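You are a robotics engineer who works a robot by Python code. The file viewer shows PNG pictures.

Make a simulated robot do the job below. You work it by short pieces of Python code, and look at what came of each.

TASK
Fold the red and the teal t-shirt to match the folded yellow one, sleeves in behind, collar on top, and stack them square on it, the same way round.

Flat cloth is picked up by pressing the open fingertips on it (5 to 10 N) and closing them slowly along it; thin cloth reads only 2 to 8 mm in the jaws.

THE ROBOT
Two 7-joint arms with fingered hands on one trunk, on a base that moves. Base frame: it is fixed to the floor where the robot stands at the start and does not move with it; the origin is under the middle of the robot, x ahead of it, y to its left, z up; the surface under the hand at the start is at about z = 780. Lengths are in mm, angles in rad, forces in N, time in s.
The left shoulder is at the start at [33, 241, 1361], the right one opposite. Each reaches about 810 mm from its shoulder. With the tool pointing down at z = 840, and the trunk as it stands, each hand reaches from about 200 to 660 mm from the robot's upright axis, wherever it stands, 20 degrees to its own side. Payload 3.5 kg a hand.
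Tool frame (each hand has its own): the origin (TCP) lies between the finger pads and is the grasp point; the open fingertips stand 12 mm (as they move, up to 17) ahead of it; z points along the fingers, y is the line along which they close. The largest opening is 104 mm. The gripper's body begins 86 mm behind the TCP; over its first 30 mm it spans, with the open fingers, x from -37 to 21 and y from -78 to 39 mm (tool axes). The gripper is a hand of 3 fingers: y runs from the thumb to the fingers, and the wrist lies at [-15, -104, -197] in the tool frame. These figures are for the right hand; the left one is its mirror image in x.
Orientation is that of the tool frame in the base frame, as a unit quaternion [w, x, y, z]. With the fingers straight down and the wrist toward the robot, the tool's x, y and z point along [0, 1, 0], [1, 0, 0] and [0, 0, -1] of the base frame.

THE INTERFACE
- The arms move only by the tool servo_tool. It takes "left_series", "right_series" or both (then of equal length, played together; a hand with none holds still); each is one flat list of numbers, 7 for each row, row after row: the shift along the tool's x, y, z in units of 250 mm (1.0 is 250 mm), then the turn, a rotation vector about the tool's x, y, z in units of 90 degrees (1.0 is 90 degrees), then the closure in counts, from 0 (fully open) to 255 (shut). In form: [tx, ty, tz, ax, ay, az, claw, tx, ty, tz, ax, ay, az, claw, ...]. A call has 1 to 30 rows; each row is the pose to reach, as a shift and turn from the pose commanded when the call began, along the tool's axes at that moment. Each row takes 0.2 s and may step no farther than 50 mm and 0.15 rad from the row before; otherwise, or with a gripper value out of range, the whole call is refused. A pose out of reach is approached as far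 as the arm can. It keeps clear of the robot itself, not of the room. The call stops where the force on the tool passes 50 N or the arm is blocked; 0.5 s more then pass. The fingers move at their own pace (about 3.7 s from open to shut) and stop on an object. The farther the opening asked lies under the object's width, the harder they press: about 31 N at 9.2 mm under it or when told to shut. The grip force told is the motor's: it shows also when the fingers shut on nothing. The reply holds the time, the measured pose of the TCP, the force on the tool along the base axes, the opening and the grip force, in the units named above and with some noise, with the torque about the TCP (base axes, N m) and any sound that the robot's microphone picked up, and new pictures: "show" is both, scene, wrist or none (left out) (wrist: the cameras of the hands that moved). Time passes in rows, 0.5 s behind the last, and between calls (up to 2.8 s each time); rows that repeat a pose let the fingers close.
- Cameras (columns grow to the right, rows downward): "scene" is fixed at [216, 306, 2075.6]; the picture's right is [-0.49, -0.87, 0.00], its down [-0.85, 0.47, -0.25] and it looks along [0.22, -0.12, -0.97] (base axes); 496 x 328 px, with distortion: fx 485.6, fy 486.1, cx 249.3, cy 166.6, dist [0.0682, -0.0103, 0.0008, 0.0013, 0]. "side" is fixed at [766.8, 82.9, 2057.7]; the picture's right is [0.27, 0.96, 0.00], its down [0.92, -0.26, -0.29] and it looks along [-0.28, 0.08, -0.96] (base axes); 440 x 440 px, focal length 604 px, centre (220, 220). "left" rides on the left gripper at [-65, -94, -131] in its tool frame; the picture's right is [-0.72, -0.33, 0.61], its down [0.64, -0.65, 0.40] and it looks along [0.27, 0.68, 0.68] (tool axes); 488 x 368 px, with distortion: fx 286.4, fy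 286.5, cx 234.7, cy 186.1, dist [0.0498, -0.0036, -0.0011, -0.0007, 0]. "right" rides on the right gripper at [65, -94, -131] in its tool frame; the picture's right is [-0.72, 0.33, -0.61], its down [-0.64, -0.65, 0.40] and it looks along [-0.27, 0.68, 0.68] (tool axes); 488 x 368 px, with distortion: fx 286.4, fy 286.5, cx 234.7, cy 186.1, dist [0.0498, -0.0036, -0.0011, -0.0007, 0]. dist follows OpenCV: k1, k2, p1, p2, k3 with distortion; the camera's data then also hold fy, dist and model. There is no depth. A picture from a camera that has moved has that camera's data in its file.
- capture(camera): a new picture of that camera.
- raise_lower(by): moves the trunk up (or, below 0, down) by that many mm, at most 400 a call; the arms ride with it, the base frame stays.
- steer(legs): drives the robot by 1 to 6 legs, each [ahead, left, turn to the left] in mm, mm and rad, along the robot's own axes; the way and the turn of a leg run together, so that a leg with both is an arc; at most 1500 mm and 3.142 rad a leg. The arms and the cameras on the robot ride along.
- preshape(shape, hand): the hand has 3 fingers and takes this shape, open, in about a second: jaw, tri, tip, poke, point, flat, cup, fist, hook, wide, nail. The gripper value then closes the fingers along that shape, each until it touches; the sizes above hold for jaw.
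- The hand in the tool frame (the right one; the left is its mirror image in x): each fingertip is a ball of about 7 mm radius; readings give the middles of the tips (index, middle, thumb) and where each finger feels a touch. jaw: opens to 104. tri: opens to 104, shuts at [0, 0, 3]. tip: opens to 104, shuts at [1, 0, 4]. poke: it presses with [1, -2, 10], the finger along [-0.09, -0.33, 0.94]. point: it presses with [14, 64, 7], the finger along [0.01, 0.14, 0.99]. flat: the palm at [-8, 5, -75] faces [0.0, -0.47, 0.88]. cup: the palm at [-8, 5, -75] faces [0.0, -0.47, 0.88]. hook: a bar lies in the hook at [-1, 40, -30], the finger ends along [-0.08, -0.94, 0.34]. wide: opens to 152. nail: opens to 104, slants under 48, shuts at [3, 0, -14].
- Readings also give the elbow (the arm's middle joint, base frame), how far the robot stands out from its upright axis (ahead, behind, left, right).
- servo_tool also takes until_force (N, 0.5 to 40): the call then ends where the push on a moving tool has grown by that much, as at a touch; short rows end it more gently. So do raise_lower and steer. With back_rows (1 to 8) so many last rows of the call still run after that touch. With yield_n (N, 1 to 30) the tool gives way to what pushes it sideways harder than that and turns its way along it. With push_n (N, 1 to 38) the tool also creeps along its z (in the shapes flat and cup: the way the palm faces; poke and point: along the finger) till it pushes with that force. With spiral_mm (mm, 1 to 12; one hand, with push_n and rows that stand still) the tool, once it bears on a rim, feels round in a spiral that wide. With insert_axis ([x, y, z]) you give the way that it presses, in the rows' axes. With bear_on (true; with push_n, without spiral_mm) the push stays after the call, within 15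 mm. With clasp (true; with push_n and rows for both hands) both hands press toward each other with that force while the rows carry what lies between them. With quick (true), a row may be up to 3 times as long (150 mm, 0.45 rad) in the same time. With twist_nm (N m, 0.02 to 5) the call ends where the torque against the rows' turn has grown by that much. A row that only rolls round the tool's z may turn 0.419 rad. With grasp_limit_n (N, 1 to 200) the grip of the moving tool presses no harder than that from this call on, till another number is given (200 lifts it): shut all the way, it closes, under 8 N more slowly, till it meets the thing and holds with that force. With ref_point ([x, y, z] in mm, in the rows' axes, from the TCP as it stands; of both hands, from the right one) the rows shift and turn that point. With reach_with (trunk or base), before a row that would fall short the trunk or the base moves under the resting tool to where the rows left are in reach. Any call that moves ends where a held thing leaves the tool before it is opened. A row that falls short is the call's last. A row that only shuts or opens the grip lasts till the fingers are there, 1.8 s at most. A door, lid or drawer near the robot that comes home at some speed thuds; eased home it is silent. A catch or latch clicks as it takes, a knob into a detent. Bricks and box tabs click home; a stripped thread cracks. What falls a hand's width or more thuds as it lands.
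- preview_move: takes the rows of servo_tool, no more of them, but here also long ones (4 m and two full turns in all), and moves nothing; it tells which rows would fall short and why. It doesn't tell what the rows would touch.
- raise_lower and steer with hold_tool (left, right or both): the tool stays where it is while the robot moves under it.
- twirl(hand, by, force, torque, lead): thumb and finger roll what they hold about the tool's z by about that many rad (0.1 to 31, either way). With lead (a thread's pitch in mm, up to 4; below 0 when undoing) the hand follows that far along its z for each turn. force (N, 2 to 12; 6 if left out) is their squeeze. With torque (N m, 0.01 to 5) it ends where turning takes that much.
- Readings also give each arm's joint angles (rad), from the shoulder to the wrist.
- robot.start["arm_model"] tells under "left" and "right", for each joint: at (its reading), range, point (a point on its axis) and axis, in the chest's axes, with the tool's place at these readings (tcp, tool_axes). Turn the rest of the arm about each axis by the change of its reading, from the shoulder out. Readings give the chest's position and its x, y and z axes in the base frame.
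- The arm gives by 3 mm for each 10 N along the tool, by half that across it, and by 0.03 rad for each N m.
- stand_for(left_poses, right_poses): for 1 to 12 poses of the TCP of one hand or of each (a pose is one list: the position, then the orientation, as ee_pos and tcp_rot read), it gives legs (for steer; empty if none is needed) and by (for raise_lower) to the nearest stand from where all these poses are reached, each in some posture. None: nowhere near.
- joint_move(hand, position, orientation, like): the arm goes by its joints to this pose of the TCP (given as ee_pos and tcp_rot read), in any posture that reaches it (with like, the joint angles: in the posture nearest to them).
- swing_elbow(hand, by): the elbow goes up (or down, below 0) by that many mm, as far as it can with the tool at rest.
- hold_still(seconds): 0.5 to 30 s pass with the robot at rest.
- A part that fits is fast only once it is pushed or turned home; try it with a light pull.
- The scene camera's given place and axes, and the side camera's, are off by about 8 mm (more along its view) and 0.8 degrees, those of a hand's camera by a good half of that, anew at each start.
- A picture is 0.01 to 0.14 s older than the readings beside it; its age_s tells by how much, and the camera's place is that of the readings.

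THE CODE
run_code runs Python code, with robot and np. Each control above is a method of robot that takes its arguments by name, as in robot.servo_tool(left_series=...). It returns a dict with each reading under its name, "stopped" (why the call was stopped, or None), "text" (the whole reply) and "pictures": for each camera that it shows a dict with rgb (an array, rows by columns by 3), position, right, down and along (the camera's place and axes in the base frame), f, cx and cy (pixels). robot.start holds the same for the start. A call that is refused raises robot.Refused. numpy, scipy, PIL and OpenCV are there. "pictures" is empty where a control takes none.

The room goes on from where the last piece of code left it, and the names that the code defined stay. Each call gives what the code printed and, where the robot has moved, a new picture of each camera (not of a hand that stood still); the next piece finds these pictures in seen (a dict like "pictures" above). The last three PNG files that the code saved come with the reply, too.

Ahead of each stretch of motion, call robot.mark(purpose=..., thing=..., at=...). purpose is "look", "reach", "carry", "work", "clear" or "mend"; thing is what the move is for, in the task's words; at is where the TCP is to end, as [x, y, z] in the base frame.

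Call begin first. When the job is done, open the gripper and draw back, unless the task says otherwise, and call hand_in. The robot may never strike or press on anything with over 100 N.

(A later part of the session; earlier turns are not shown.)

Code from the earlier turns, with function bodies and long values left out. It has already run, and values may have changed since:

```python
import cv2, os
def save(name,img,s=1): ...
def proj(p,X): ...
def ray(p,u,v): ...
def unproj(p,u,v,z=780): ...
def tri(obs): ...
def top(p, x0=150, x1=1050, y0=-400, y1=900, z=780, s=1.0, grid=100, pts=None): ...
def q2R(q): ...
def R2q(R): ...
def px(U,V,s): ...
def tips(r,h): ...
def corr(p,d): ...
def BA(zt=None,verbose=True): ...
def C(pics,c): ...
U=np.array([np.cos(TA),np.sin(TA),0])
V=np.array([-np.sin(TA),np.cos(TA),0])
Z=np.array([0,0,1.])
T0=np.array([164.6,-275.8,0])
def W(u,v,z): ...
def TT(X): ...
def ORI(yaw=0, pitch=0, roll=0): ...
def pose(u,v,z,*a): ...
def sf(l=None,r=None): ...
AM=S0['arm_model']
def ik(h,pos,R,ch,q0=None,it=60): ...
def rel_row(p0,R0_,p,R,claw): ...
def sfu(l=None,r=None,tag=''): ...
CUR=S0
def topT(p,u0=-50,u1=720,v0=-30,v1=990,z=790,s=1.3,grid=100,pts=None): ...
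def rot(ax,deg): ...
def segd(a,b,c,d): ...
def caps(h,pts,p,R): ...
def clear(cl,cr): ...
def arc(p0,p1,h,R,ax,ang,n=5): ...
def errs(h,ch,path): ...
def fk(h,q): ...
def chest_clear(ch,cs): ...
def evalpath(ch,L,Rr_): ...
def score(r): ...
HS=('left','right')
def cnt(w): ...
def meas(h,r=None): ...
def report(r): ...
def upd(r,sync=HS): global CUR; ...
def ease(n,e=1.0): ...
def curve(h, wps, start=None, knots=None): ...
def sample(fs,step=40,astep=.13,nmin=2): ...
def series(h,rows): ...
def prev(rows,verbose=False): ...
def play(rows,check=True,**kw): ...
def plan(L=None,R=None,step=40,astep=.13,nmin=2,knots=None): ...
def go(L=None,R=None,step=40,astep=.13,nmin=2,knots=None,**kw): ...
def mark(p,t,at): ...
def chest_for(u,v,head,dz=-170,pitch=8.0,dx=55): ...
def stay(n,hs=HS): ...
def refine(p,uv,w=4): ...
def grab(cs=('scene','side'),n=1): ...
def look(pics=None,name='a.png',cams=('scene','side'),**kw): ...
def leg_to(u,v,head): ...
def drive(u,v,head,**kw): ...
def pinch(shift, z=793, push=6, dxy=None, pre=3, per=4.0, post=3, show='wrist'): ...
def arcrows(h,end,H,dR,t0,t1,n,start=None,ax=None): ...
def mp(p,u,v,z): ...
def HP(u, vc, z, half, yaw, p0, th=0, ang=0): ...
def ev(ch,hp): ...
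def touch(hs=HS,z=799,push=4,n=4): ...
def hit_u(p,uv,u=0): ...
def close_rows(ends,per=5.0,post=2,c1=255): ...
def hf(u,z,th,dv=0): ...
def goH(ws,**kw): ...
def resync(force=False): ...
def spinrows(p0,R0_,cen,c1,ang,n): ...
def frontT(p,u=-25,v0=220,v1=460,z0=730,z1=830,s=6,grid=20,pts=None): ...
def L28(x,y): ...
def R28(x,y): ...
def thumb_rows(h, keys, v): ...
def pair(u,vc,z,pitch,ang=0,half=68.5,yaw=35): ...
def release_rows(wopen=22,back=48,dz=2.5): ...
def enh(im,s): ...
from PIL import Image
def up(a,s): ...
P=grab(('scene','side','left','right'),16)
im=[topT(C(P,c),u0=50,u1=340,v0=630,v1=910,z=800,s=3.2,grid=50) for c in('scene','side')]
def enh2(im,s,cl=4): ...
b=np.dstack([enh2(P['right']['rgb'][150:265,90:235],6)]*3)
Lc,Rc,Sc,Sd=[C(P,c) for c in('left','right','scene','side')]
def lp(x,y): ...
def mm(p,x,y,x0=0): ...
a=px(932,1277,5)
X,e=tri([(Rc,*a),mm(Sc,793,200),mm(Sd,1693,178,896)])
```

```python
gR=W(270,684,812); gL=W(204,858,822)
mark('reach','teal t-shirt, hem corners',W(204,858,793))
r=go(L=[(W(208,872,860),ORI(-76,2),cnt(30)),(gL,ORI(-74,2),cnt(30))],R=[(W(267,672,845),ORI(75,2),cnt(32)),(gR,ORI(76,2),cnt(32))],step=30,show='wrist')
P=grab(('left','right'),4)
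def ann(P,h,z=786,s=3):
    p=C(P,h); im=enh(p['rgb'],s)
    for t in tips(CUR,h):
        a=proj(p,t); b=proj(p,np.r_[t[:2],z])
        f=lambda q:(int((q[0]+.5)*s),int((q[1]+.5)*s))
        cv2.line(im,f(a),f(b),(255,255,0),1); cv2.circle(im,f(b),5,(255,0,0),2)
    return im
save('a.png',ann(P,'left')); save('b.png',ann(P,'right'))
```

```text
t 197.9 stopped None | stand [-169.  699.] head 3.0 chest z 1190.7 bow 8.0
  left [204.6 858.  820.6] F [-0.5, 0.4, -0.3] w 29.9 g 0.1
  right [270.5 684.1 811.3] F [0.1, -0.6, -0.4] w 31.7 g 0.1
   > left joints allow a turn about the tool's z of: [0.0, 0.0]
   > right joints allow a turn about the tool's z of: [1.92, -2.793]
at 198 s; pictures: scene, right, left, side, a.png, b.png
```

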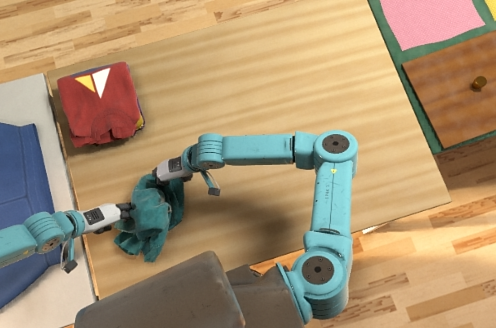

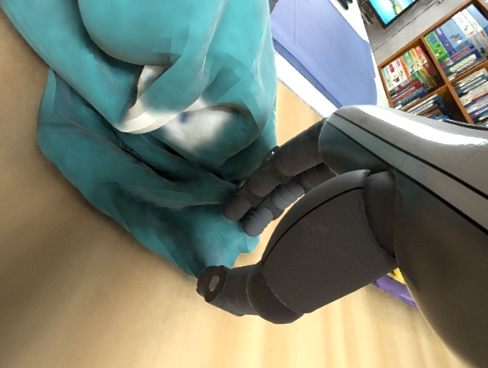

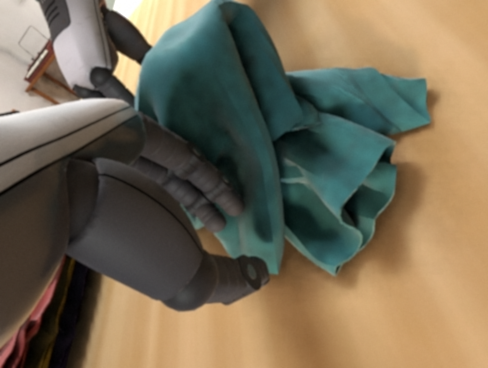

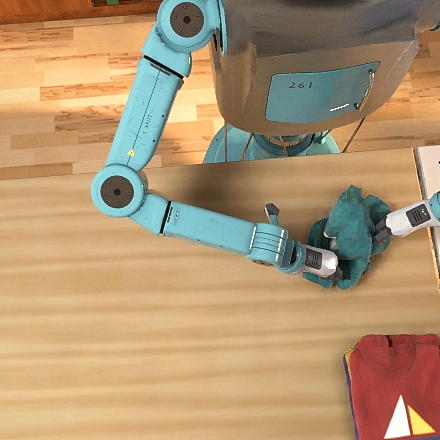

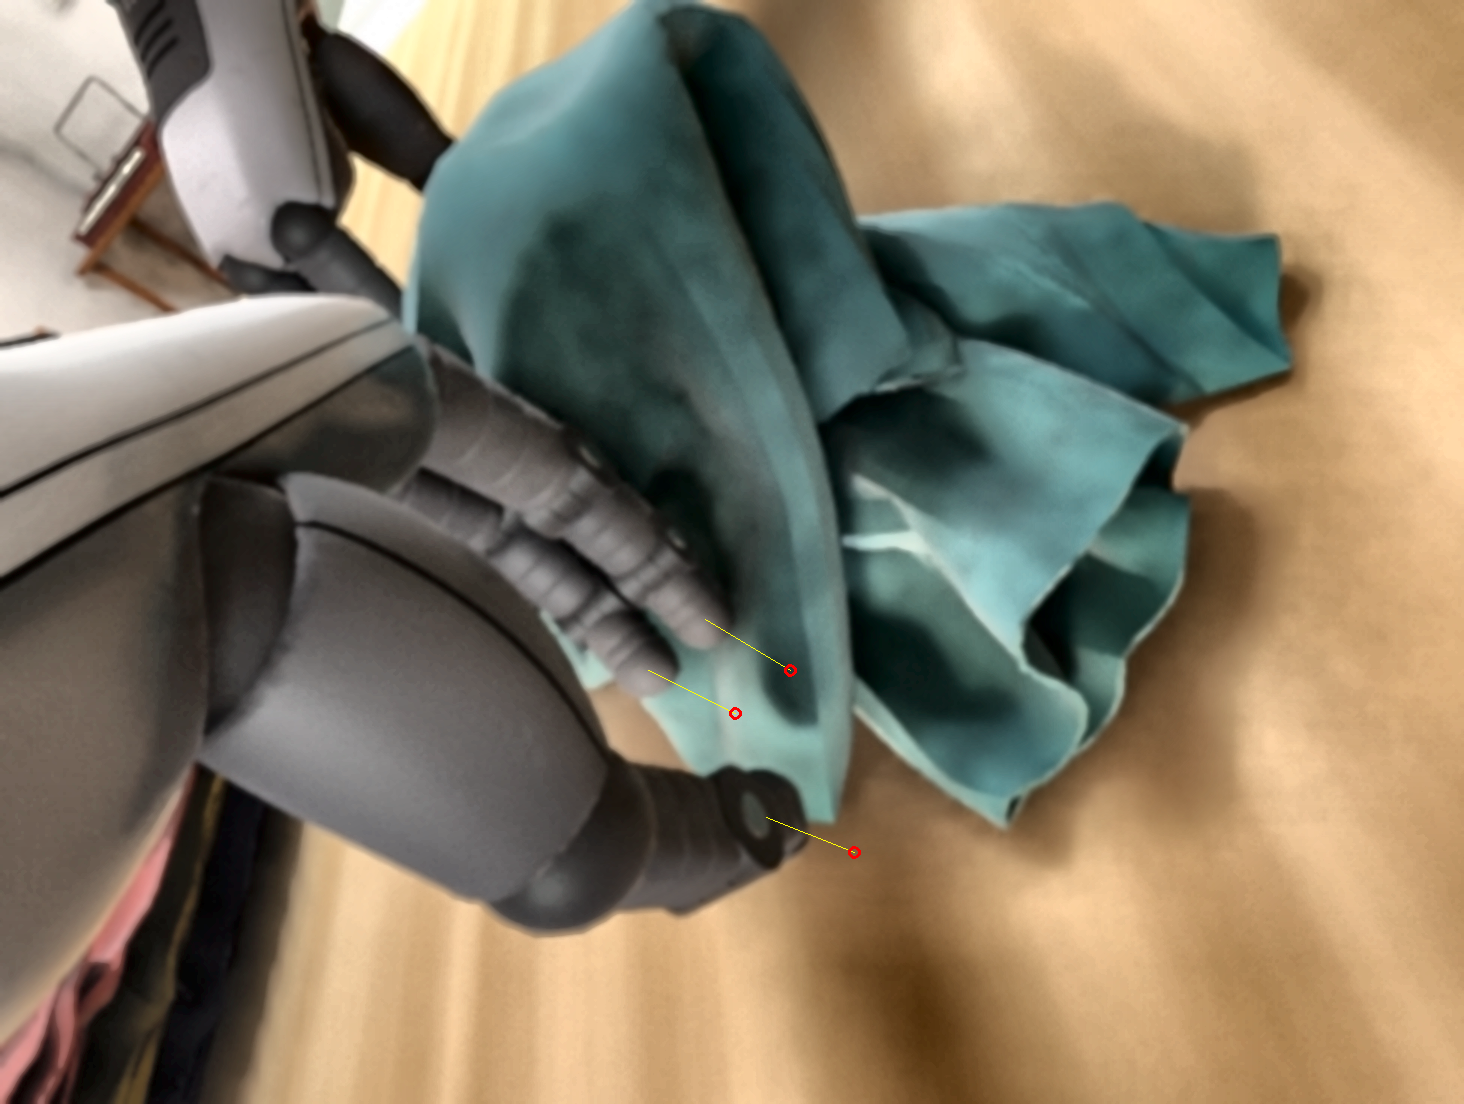

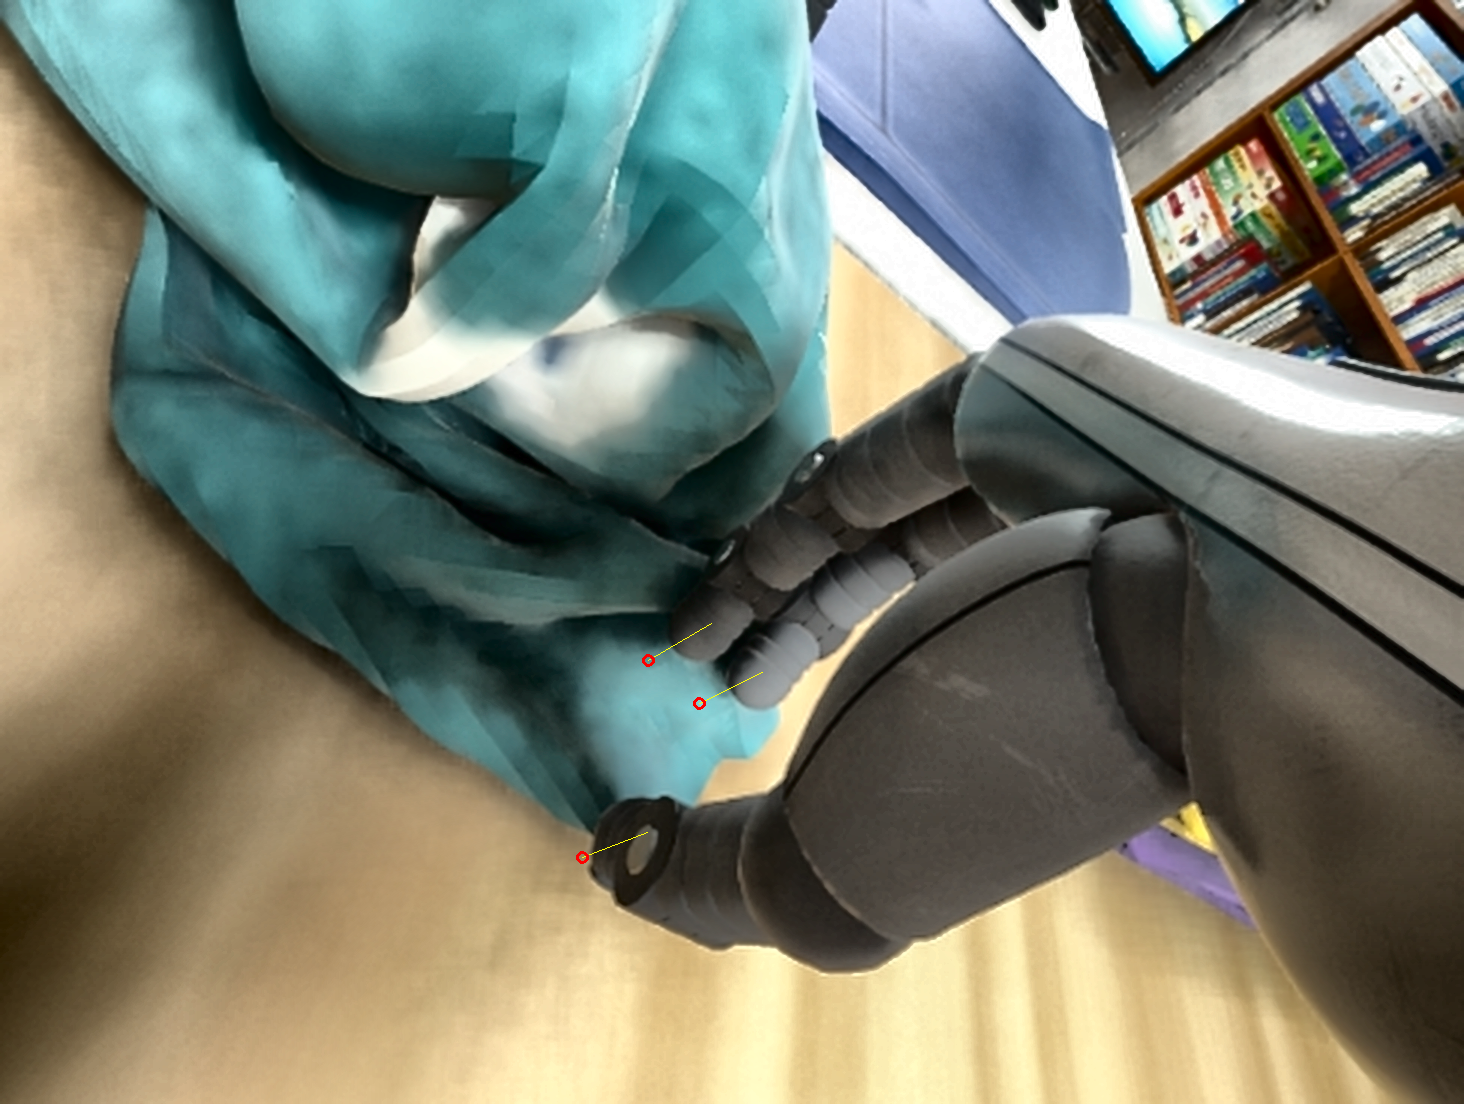

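```python
for h in HS: print(h,np.round(CUR[h+'_joints'] if h+'_joints' in CUR else [k for k in CUR if 'joint' in k],2) if h+'_joints' in CUR else [(k,np.round(CUR[k],2)) for k in CUR if 'joint_' in k and h in k]); print(np.round(AM[h]['range'],2).T)
ch=chest_for(-169,699,3)
for z,u,half,yaw,th in [(1000,240,120,75,0),(1150,260,140,75,20),(1300,300,150,75,30),(1300,300,150,75,50),(1300,300,150,60,50),(1300,300,150,75,70),(1300,450,150,75,60),(1300,560,150,75,60),(1250,580,150,75,60),(1150,560,150,75,50),(1000,400,150,75,20),(900,250,150,75,10),(800,100,160,75,0),(800,60,160,75,0)]:
    hp=[{'left':(W(u,699+half,z),rot(V,-th)@ORI(-yaw,2)),'right':(W(u,699-half,z),rot(V,-th)@ORI(yaw,2))}]*3
    print(z,u,half,yaw,th,ev(ch,hp),np.round(hp[0]['left'][1][:,2]@U,2))
```

```text
left []
[[-1.15 -0.4  -2.57  0.03 -2.86 -2.01 -3.  ]
 [ 2.97  2.57  2.57  2.51  2.86  2.01  3.  ]]
right []
[[-1.15 -0.4  -2.57  0.03 -2.86 -2.01 -3.  ]
 [ 2.97  2.57  2.57  2.51  2.86  2.01  3.  ]]
1000 240 120 75 0 (0, 191, 104, 333, np.float64(0.28)) 0.01
1150 260 140 75 20 (0, 231, 107, 319, np.float64(0.22)) 0.35
1300 300 150 75 30 (0, 251, 195, 403, np.float64(0.14)) 0.51
1300 300 150 75 50 (0, 251, 156, 336, np.float64(0.33)) 0.77
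1300 300 150 60 50 (0, 251, 129, 308, np.float64(0.21)) 0.78
1300 300 150 75 70 (0, 251, 132, 275, np.float64(0.08)) 0.94
1300 450 150 75 60 (0, 251, 206, 430, np.float64(0.72)) 0.87
1300 560 150 75 60 (0, 251, 183, 530, np.float64(0.71)) 0.87
1250 580 150 75 60 (0, 251, 185, 533, np.float64(0.73)) 0.87
1150 560 150 75 50 (0, 251, 193, 515, np.float64(0.8)) 0.77
1000 400 150 75 20 (0, 251, 205, 428, np.float64(0.7)) 0.35
900 250 150 75 10 (0, 251, 125, 326, np.float64(0.26)) 0.18
800 100 160 75 0 (0, 271, 54, 276, np.float64(0.09)) 0.01
800 60 160 75 0 (3, 0, 0, 0, 0) 0.01
at 198 s; pictures: none, as the robot has not moved
```

```python
print([k for k in CUR.keys()])
r=pinch({'left':7,'right':13},z={'left':794,'right':794},dxy={'left':U*1-V*1,'right':U*1+V*1})
P=grab(('left','right'),3)
save('a.png',np.hstack([enh(P['left']['rgb'][130:330,140:380],4),enh(P['right']['rgb'][130:330,110:350],4)]))
print(r['text'][-900:])
```

```text
['stopped', 'text', 't', 'left_ee_pos', 'left_tcp_rot', 'left_wrist_force', 'left_ft_torque', 'left_width', 'left_grasp_force', 'left_shape', 'left_fingertips', 'left_joint angles', 'left_elbow', 'right_ee_pos', 'right_tcp_rot', 'right_wrist_force', 'right_ft_torque', 'right_width', 'right_grasp_force', 'right_shape', 'right_fingertips', 'right_joint angles', 'right_elbow', "left joints allow a turn about the tool's z of", "right joints allow a turn about the tool's z of", 'trunk travel left (down, up)', 'robot x, y, heading', 'stands out', 'chest position', 'chest axes', 'pictures']
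t 199.6 stopped None | stand [-169.  699.] head 3.0 chest z 1192.0 bow 8.0
  left [205.6 855.8 795.5] F [-0.9, 0.8, 6.1] w 31.0 g 0.0
  right [271.1 685.1 794.4] F [0.5, -0.1, 1.8] w 31.3 g 0.0
   > left joints allow a turn about the tool's z of: [0.0, 0.0]
   > right joints allow a turn about the tool's z of: [2.094, -2.793]
t 203.0 stopped None | stand [-169.  699.] head 3.0 chest z 1192.0 bow 7.9
  left [206.6 850.1 794.5] F [0.2, 1.9, 6.0] w 7.2 g 31.7
  right [273.7 698.7 793.3] F [-0.5, -1.7, 7.6] w 5.0 g 31.2
   > left_mean force: [-1.3, 1.62, 5.92]
   > right_mean force: [-0.36, -1.32, 6.61]
   > left joints allow a turn about the tool's z of: [0.0, 0.0]
   > right joints allow a turn about the tool's z of: [2.094, -2.618]
655, 0.831, -2.244, 1.977, -1.789, 0.262, 2.943]
left_elbow: [471.0, 847.0, 1159.0]
right_ee_pos: [563.3, 359.9, 793.3]
right_tcp_rot: [0.005, 0.214, 0.977, 0.02]
right_wrist_force: [-0.5, -1.7, 7.6]
right_mean force: [-0.36, -1.32, 6.61]
right_ft_torque: [0.18, 0.0, 0.04]
right_width: 5.0
right_grasp_force: 31.2
right_shape: jaw
right_fingertips: [[6.2, 11.8, 4.1], [-11.4, 4.3, 1.1], [1.4, -1.2, 0.4]]
right_joint angles: [1.166, 0.557, -1.534, 1.705, 1.159, -0.705, -0.133]
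right_elbow: [374.0, 28.0, 1049.0]
left joints allow a turn about the tool's z of: [0.0, 0.0]
right joints allow a turn about the tool's z of: [2.094, -2.618]
trunk travel left (down, up): [-286.0, 468.0]
robot x, y, heading: [128.3, 442.1, -0.135]
stands out: [480.0, 240.0, 520.0, 440.0]
chest position: [173.4, 434.6, 1192.0]
chest axes: [[0.9814, -0.1331, -0.138], [0.1344, 0.9909, 0.0001], [0.1368, -0.0186, 0.9904]]
at 203 s; pictures: scene, right, left, side, a.png
```

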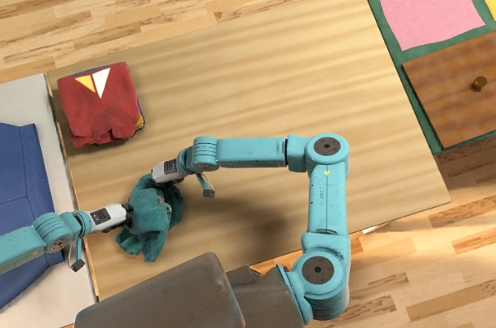

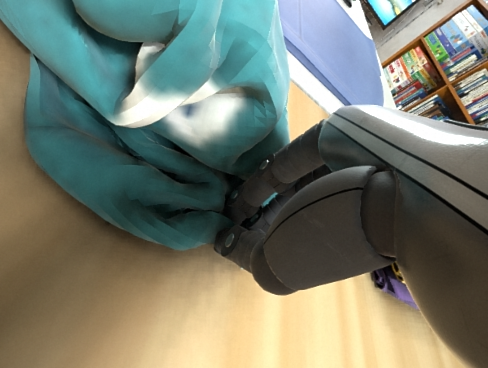

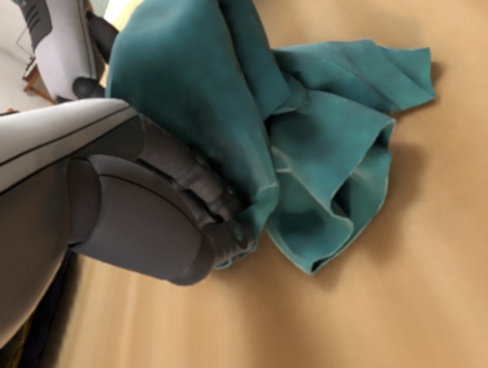

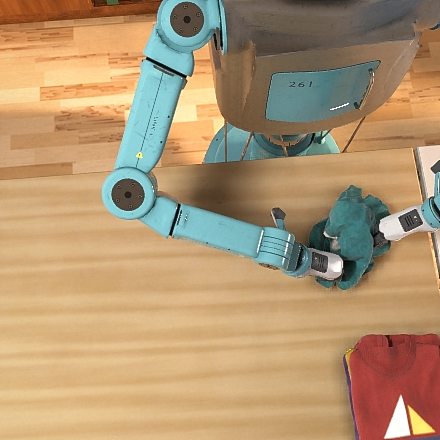

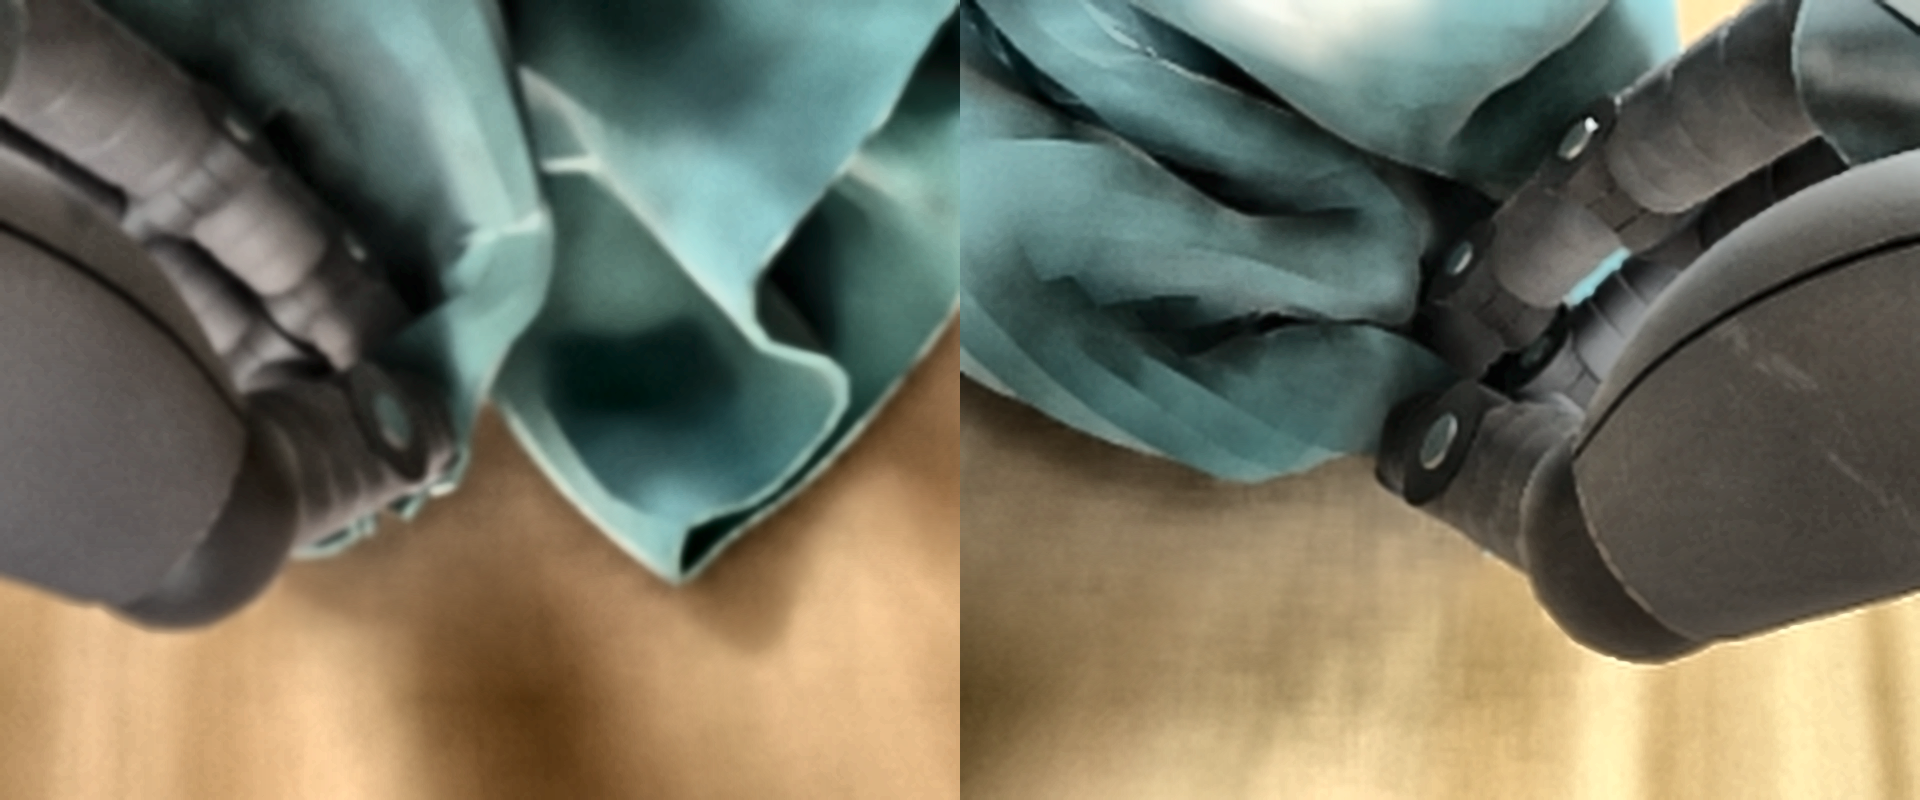

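```python
def hold(u,vc,z,half,th,yaw=75,ang=0):
    Rz=rot(Z,ang); c=W(u,vc,z)
    return {'left':(c+Rz@V*half,Rz@rot(V,-th)@ORI(-yaw,2)),'right':(c-Rz@V*half,Rz@rot(V,-th)@ORI(yaw,2))}
ws=[{'left':(W(212,850,850),ORI(-74,2)),'right':(W(273,690,850),ORI(76,2))},hold(262,745,1040,110,12,ang=5),hold(300,710,1290,130,42)]
rows=plan([w['left'] for w in ws],[w['right'] for w in ws],step=42)
print(len(rows['left'])); ok=prev(rows,True)
if ok:
    mark('work','teal t-shirt, lift to hang it out',ws[-1]['left'][0])
    r=play(rows,check=False,show='wrist')
    P=grab(('scene','side','left','right'),3)
    save('a.png',np.hstack([enh(P['left']['rgb'],2),enh(P['right']['rgb'],2)]))
    save('b.png',np.hstack([enh(P['scene']['rgb'],2),enh(P['side']['rgb'][:328],2)]))
```

```text
15
PREVIEW every row is in reach
left fingertips at the last pose, as now bent (base frame): [[614.0, 482.0, 1285.0], [624.0, 494.0, 1298.0], [613.0, 497.0, 1286.0]]
right fingertips at the last pose, as now bent (base frame): [[570.0, 250.0, 1284.0], [577.0, 234.0, 1297.0], [566.0, 236.0, 1287.0]]
t 206.8 stopped None | stand [-169.  699.] head 3.0 chest z 1192.2 bow 8.0
  left [ 301.1  840.1 1289.8] F [-1.0, -1.3, -2.3] w 1.8 g 30.9
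  right [ 300.2  577.9 1289.1] F [0.5, 2.4, -0.7] w 2.9 g 30.9
   > left joints allow a turn about the tool's z of: [5.934, 0.0]
   > right joints allow a turn about the tool's z of: [2.793, -2.967]
at 207 s; pictures: scene, right, left, side, a.png, b.png
```

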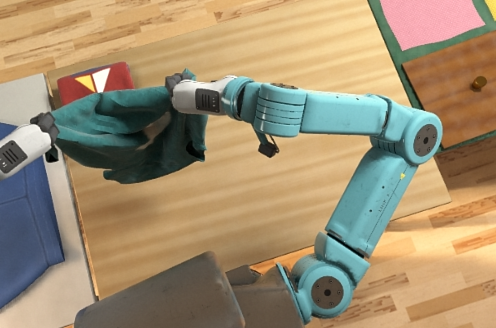

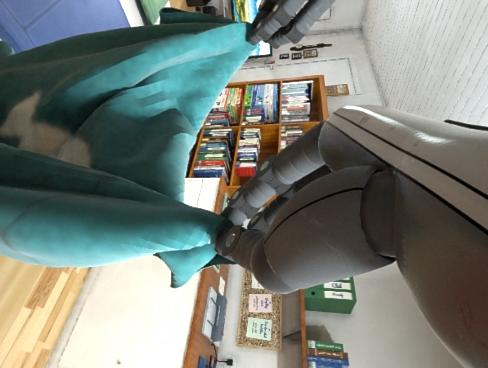

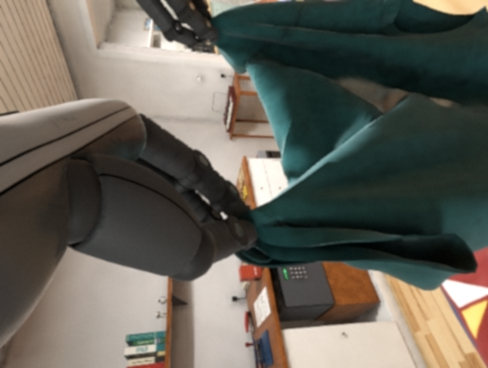

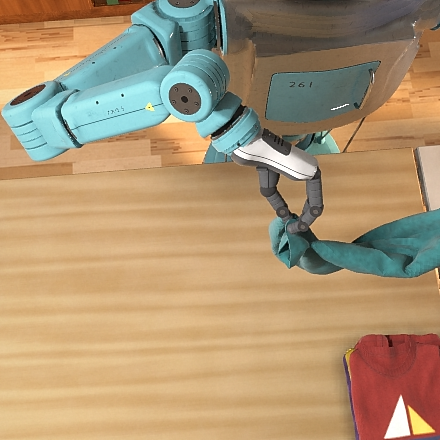

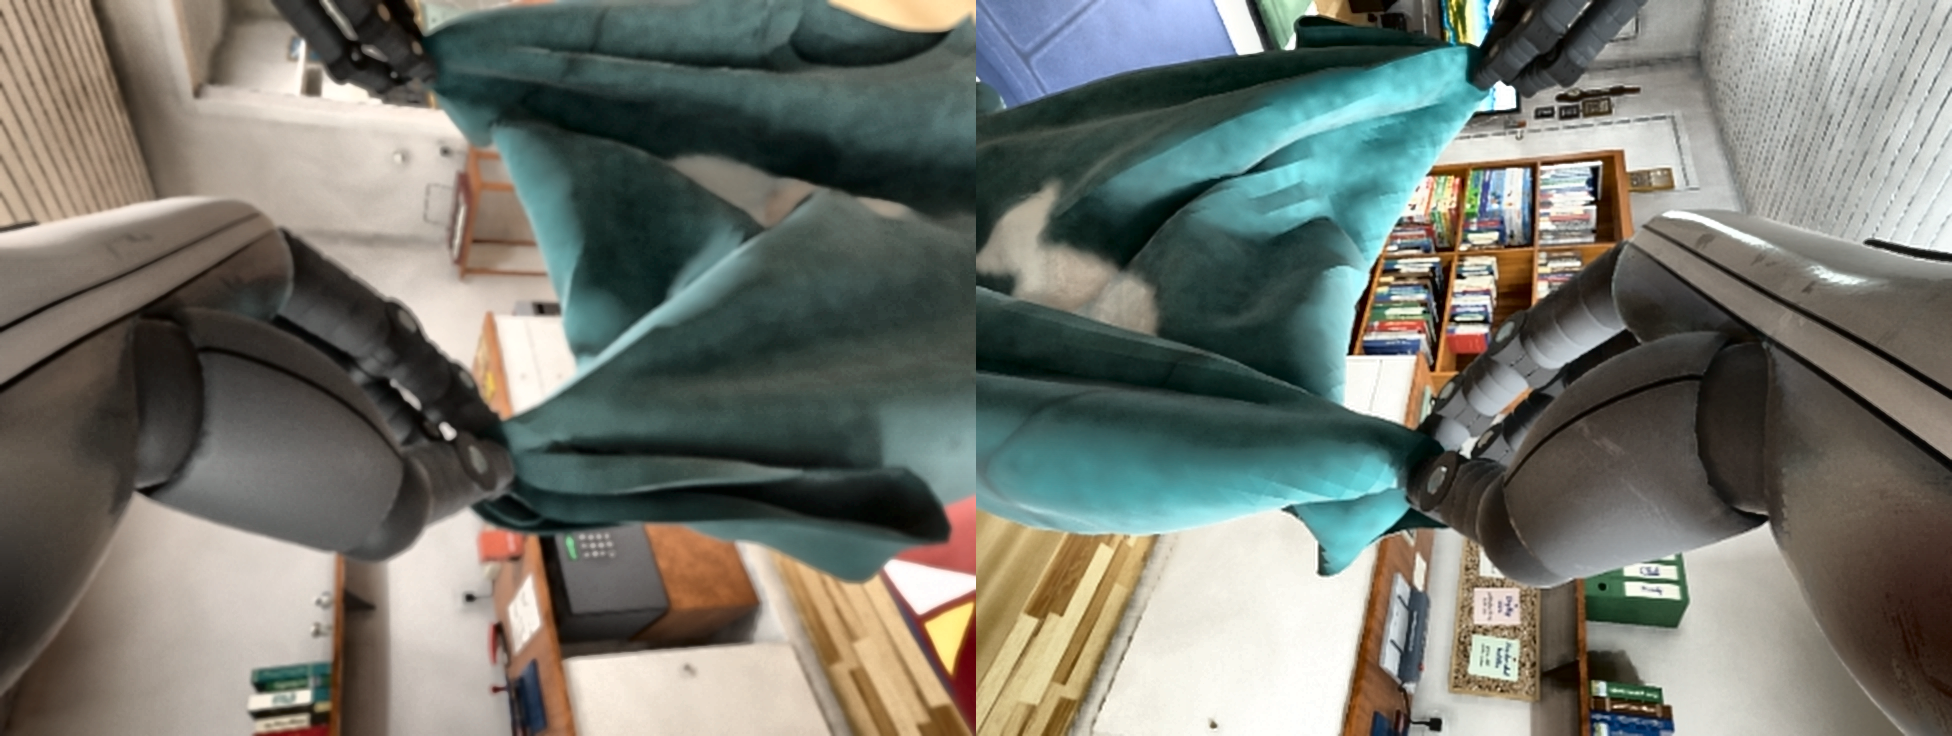

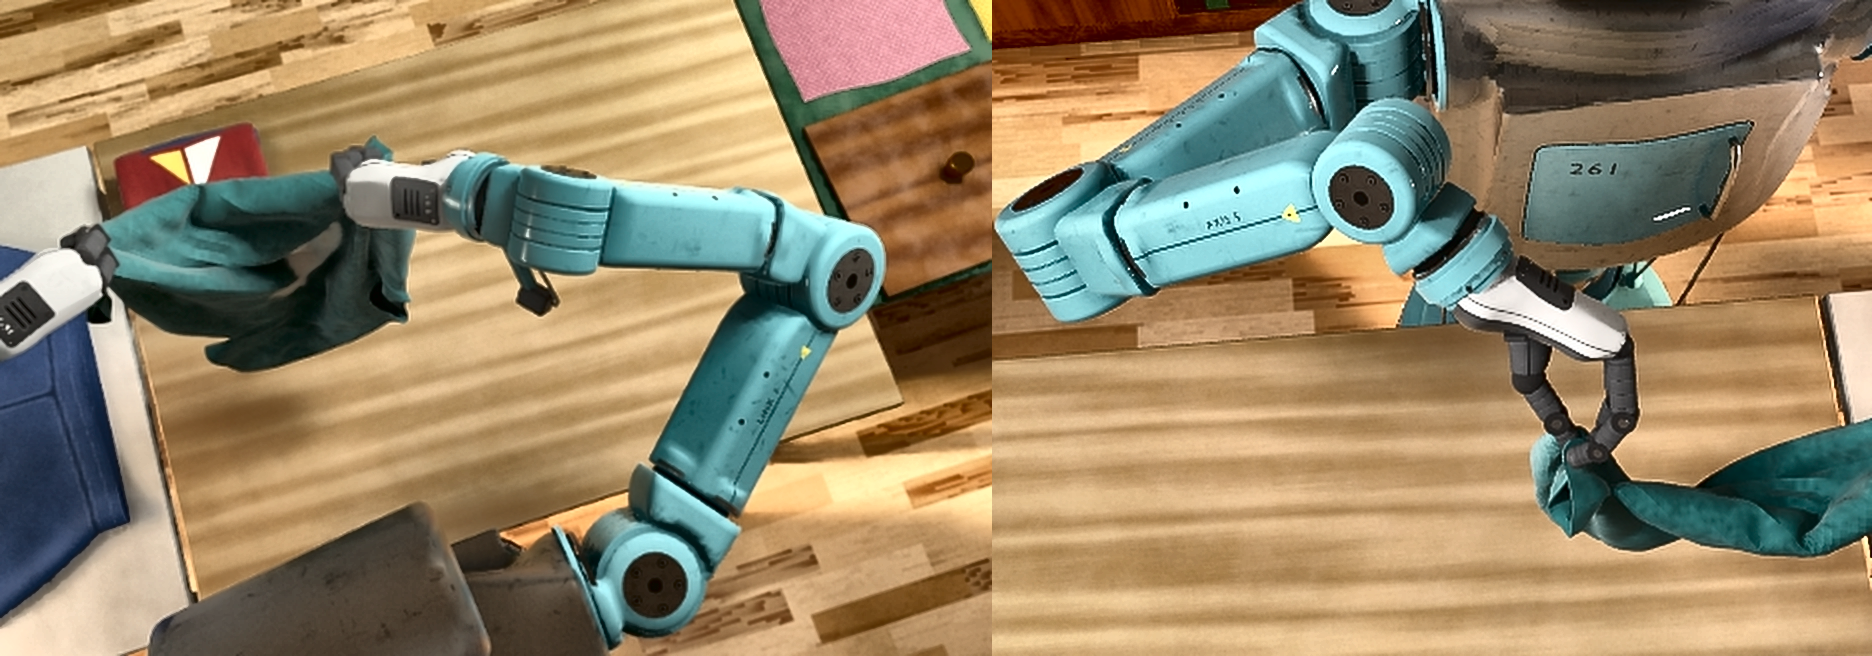

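```python
P=grab(('scene','side','left','right'),8)
def fr(p,u=300,v0=480,v1=960,z0=780,z1=1340,s=1.4):
    H=int((z1-z0)*s);Wd=int((v1-v0)*s)
    zs=z1-(np.arange(H)+.5)/s; vs=v1-(np.arange(Wd)+.5)/s
    zz,vv=np.meshgrid(zs,vs,indexing='ij')
    X=T0+u*U+vv[...,None]*V+zz[...,None]*Z
    uv=proj(p,X).astype(np.float32)
    im=enh(cv2.remap(p['rgb'],uv[...,0],uv[...,1],cv2.INTER_CUBIC),1)
    for z in range(int(np.ceil(z0/100))*100,z1,100): cv2.putText(im,str(z),(2,int((z1-z)*s)),0,.45,(255,0,0),1)
    for v in range(int(np.ceil(v0/100))*100,v1,100): cv2.putText(im,str(v),(int((v1-v)*s),12),0,.45,(255,0,0),1)
    return im
save('a.png',np.hstack([fr(C(P,c)) for c in('left','right','scene')]))
save('b.png',enh(P['scene']['rgb'][55:200,20:230],7))
save('c.png',enh(P['side']['rgb'][190:300,250:440],7))
print(TT(P['scene']['position']),TT(P['side']['position']))
```

```text
[ -57.51453909  581.22738906 2075.6       ] [ 525.13081114  464.27164591 2057.7       ]
at 208 s; pictures: b.png, c.png
```

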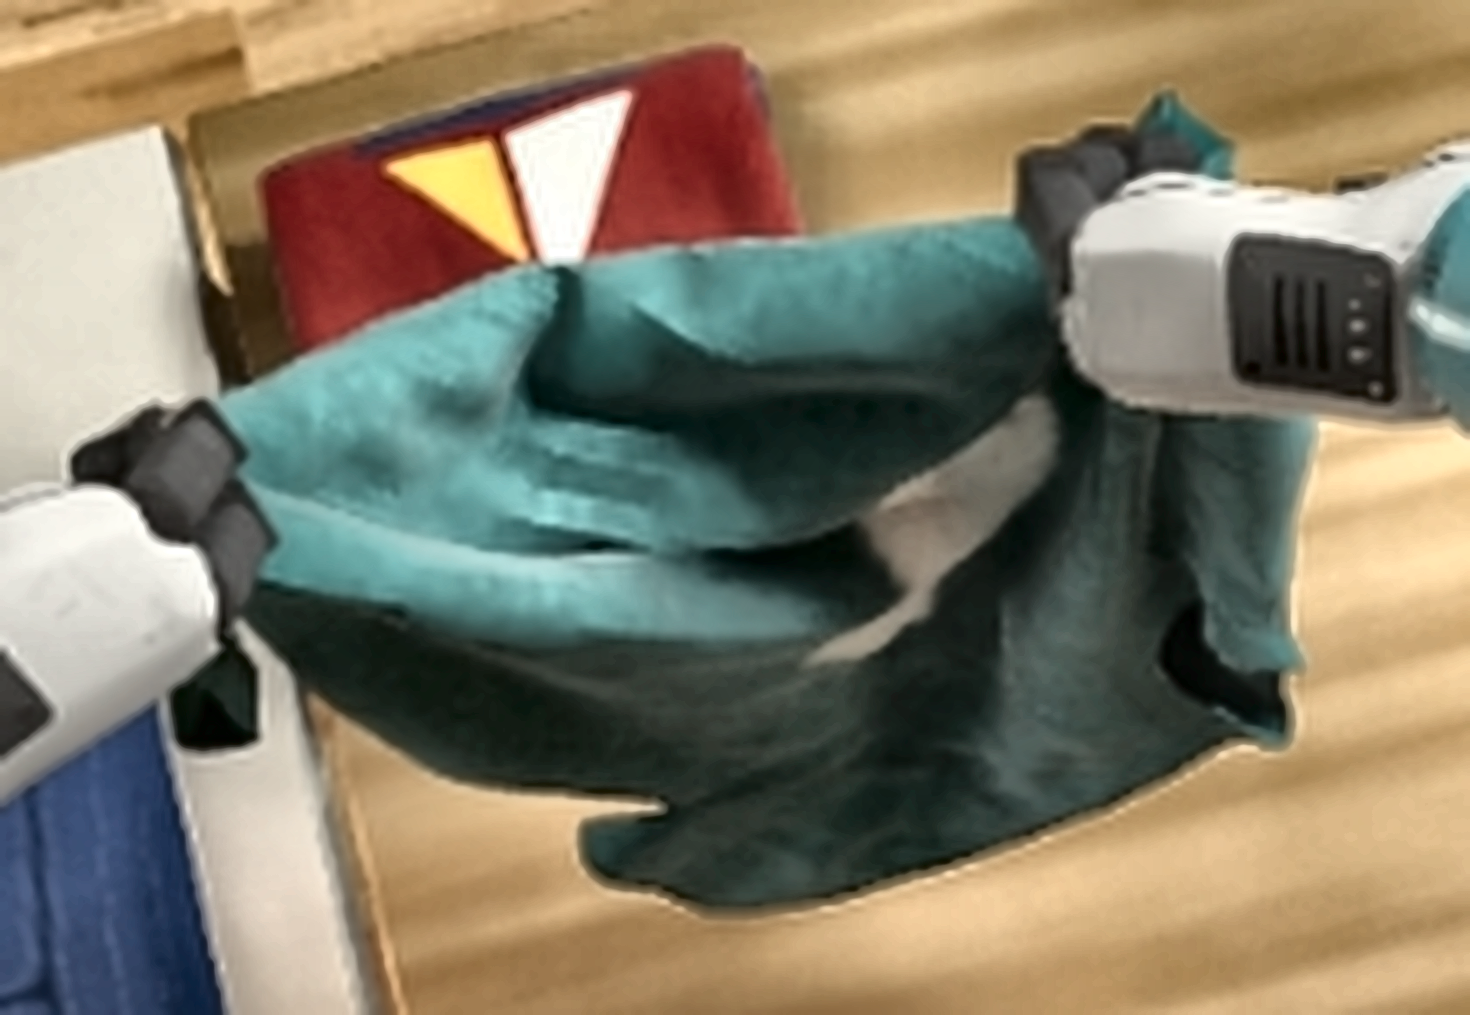

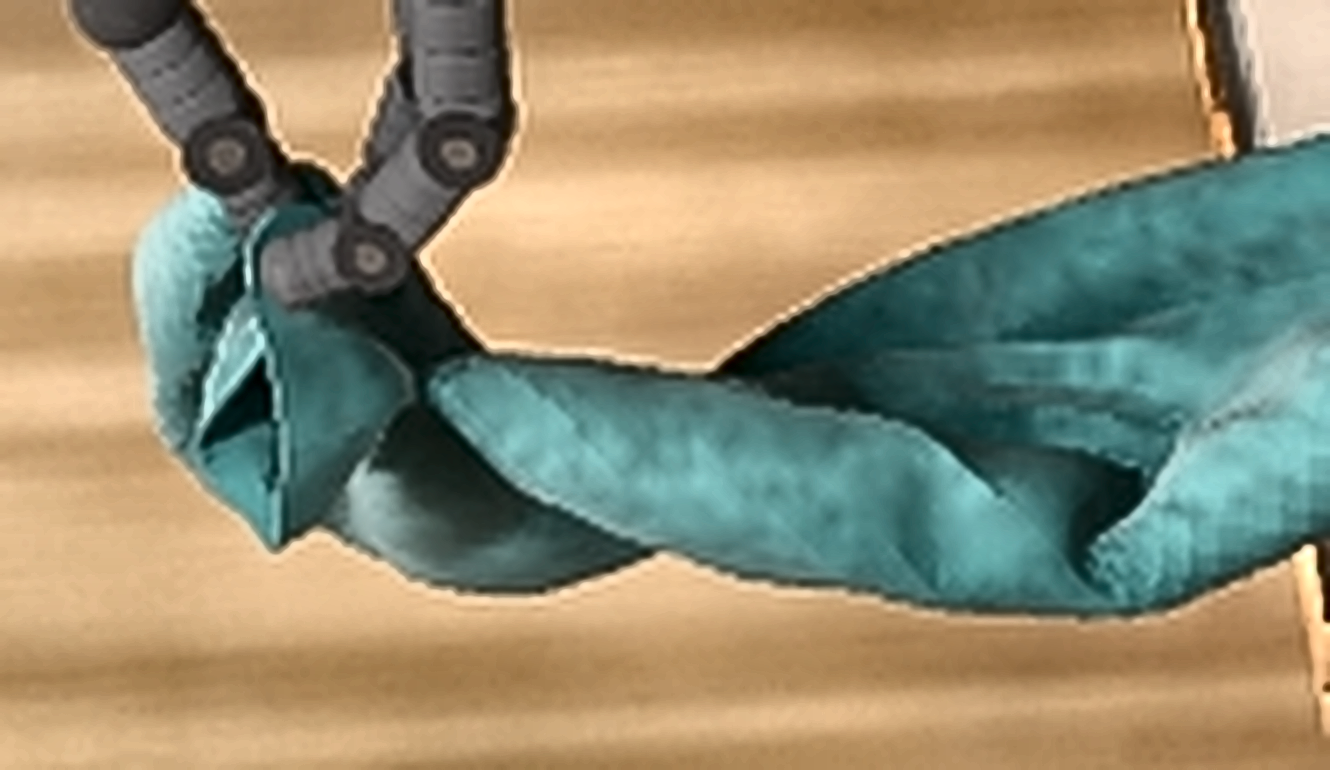

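```python
save('d.png',np.hstack([fr(C(P,c),s=1.3) for c in('left','right','scene')]))
save('e.png',np.rot90(enh(P['left']['rgb'],3),-1).copy())
save('f.png',np.rot90(enh(P['right']['rgb'],3),1).copy())
```

```text
at 208 s; pictures: d.png, e.png, f.png
```

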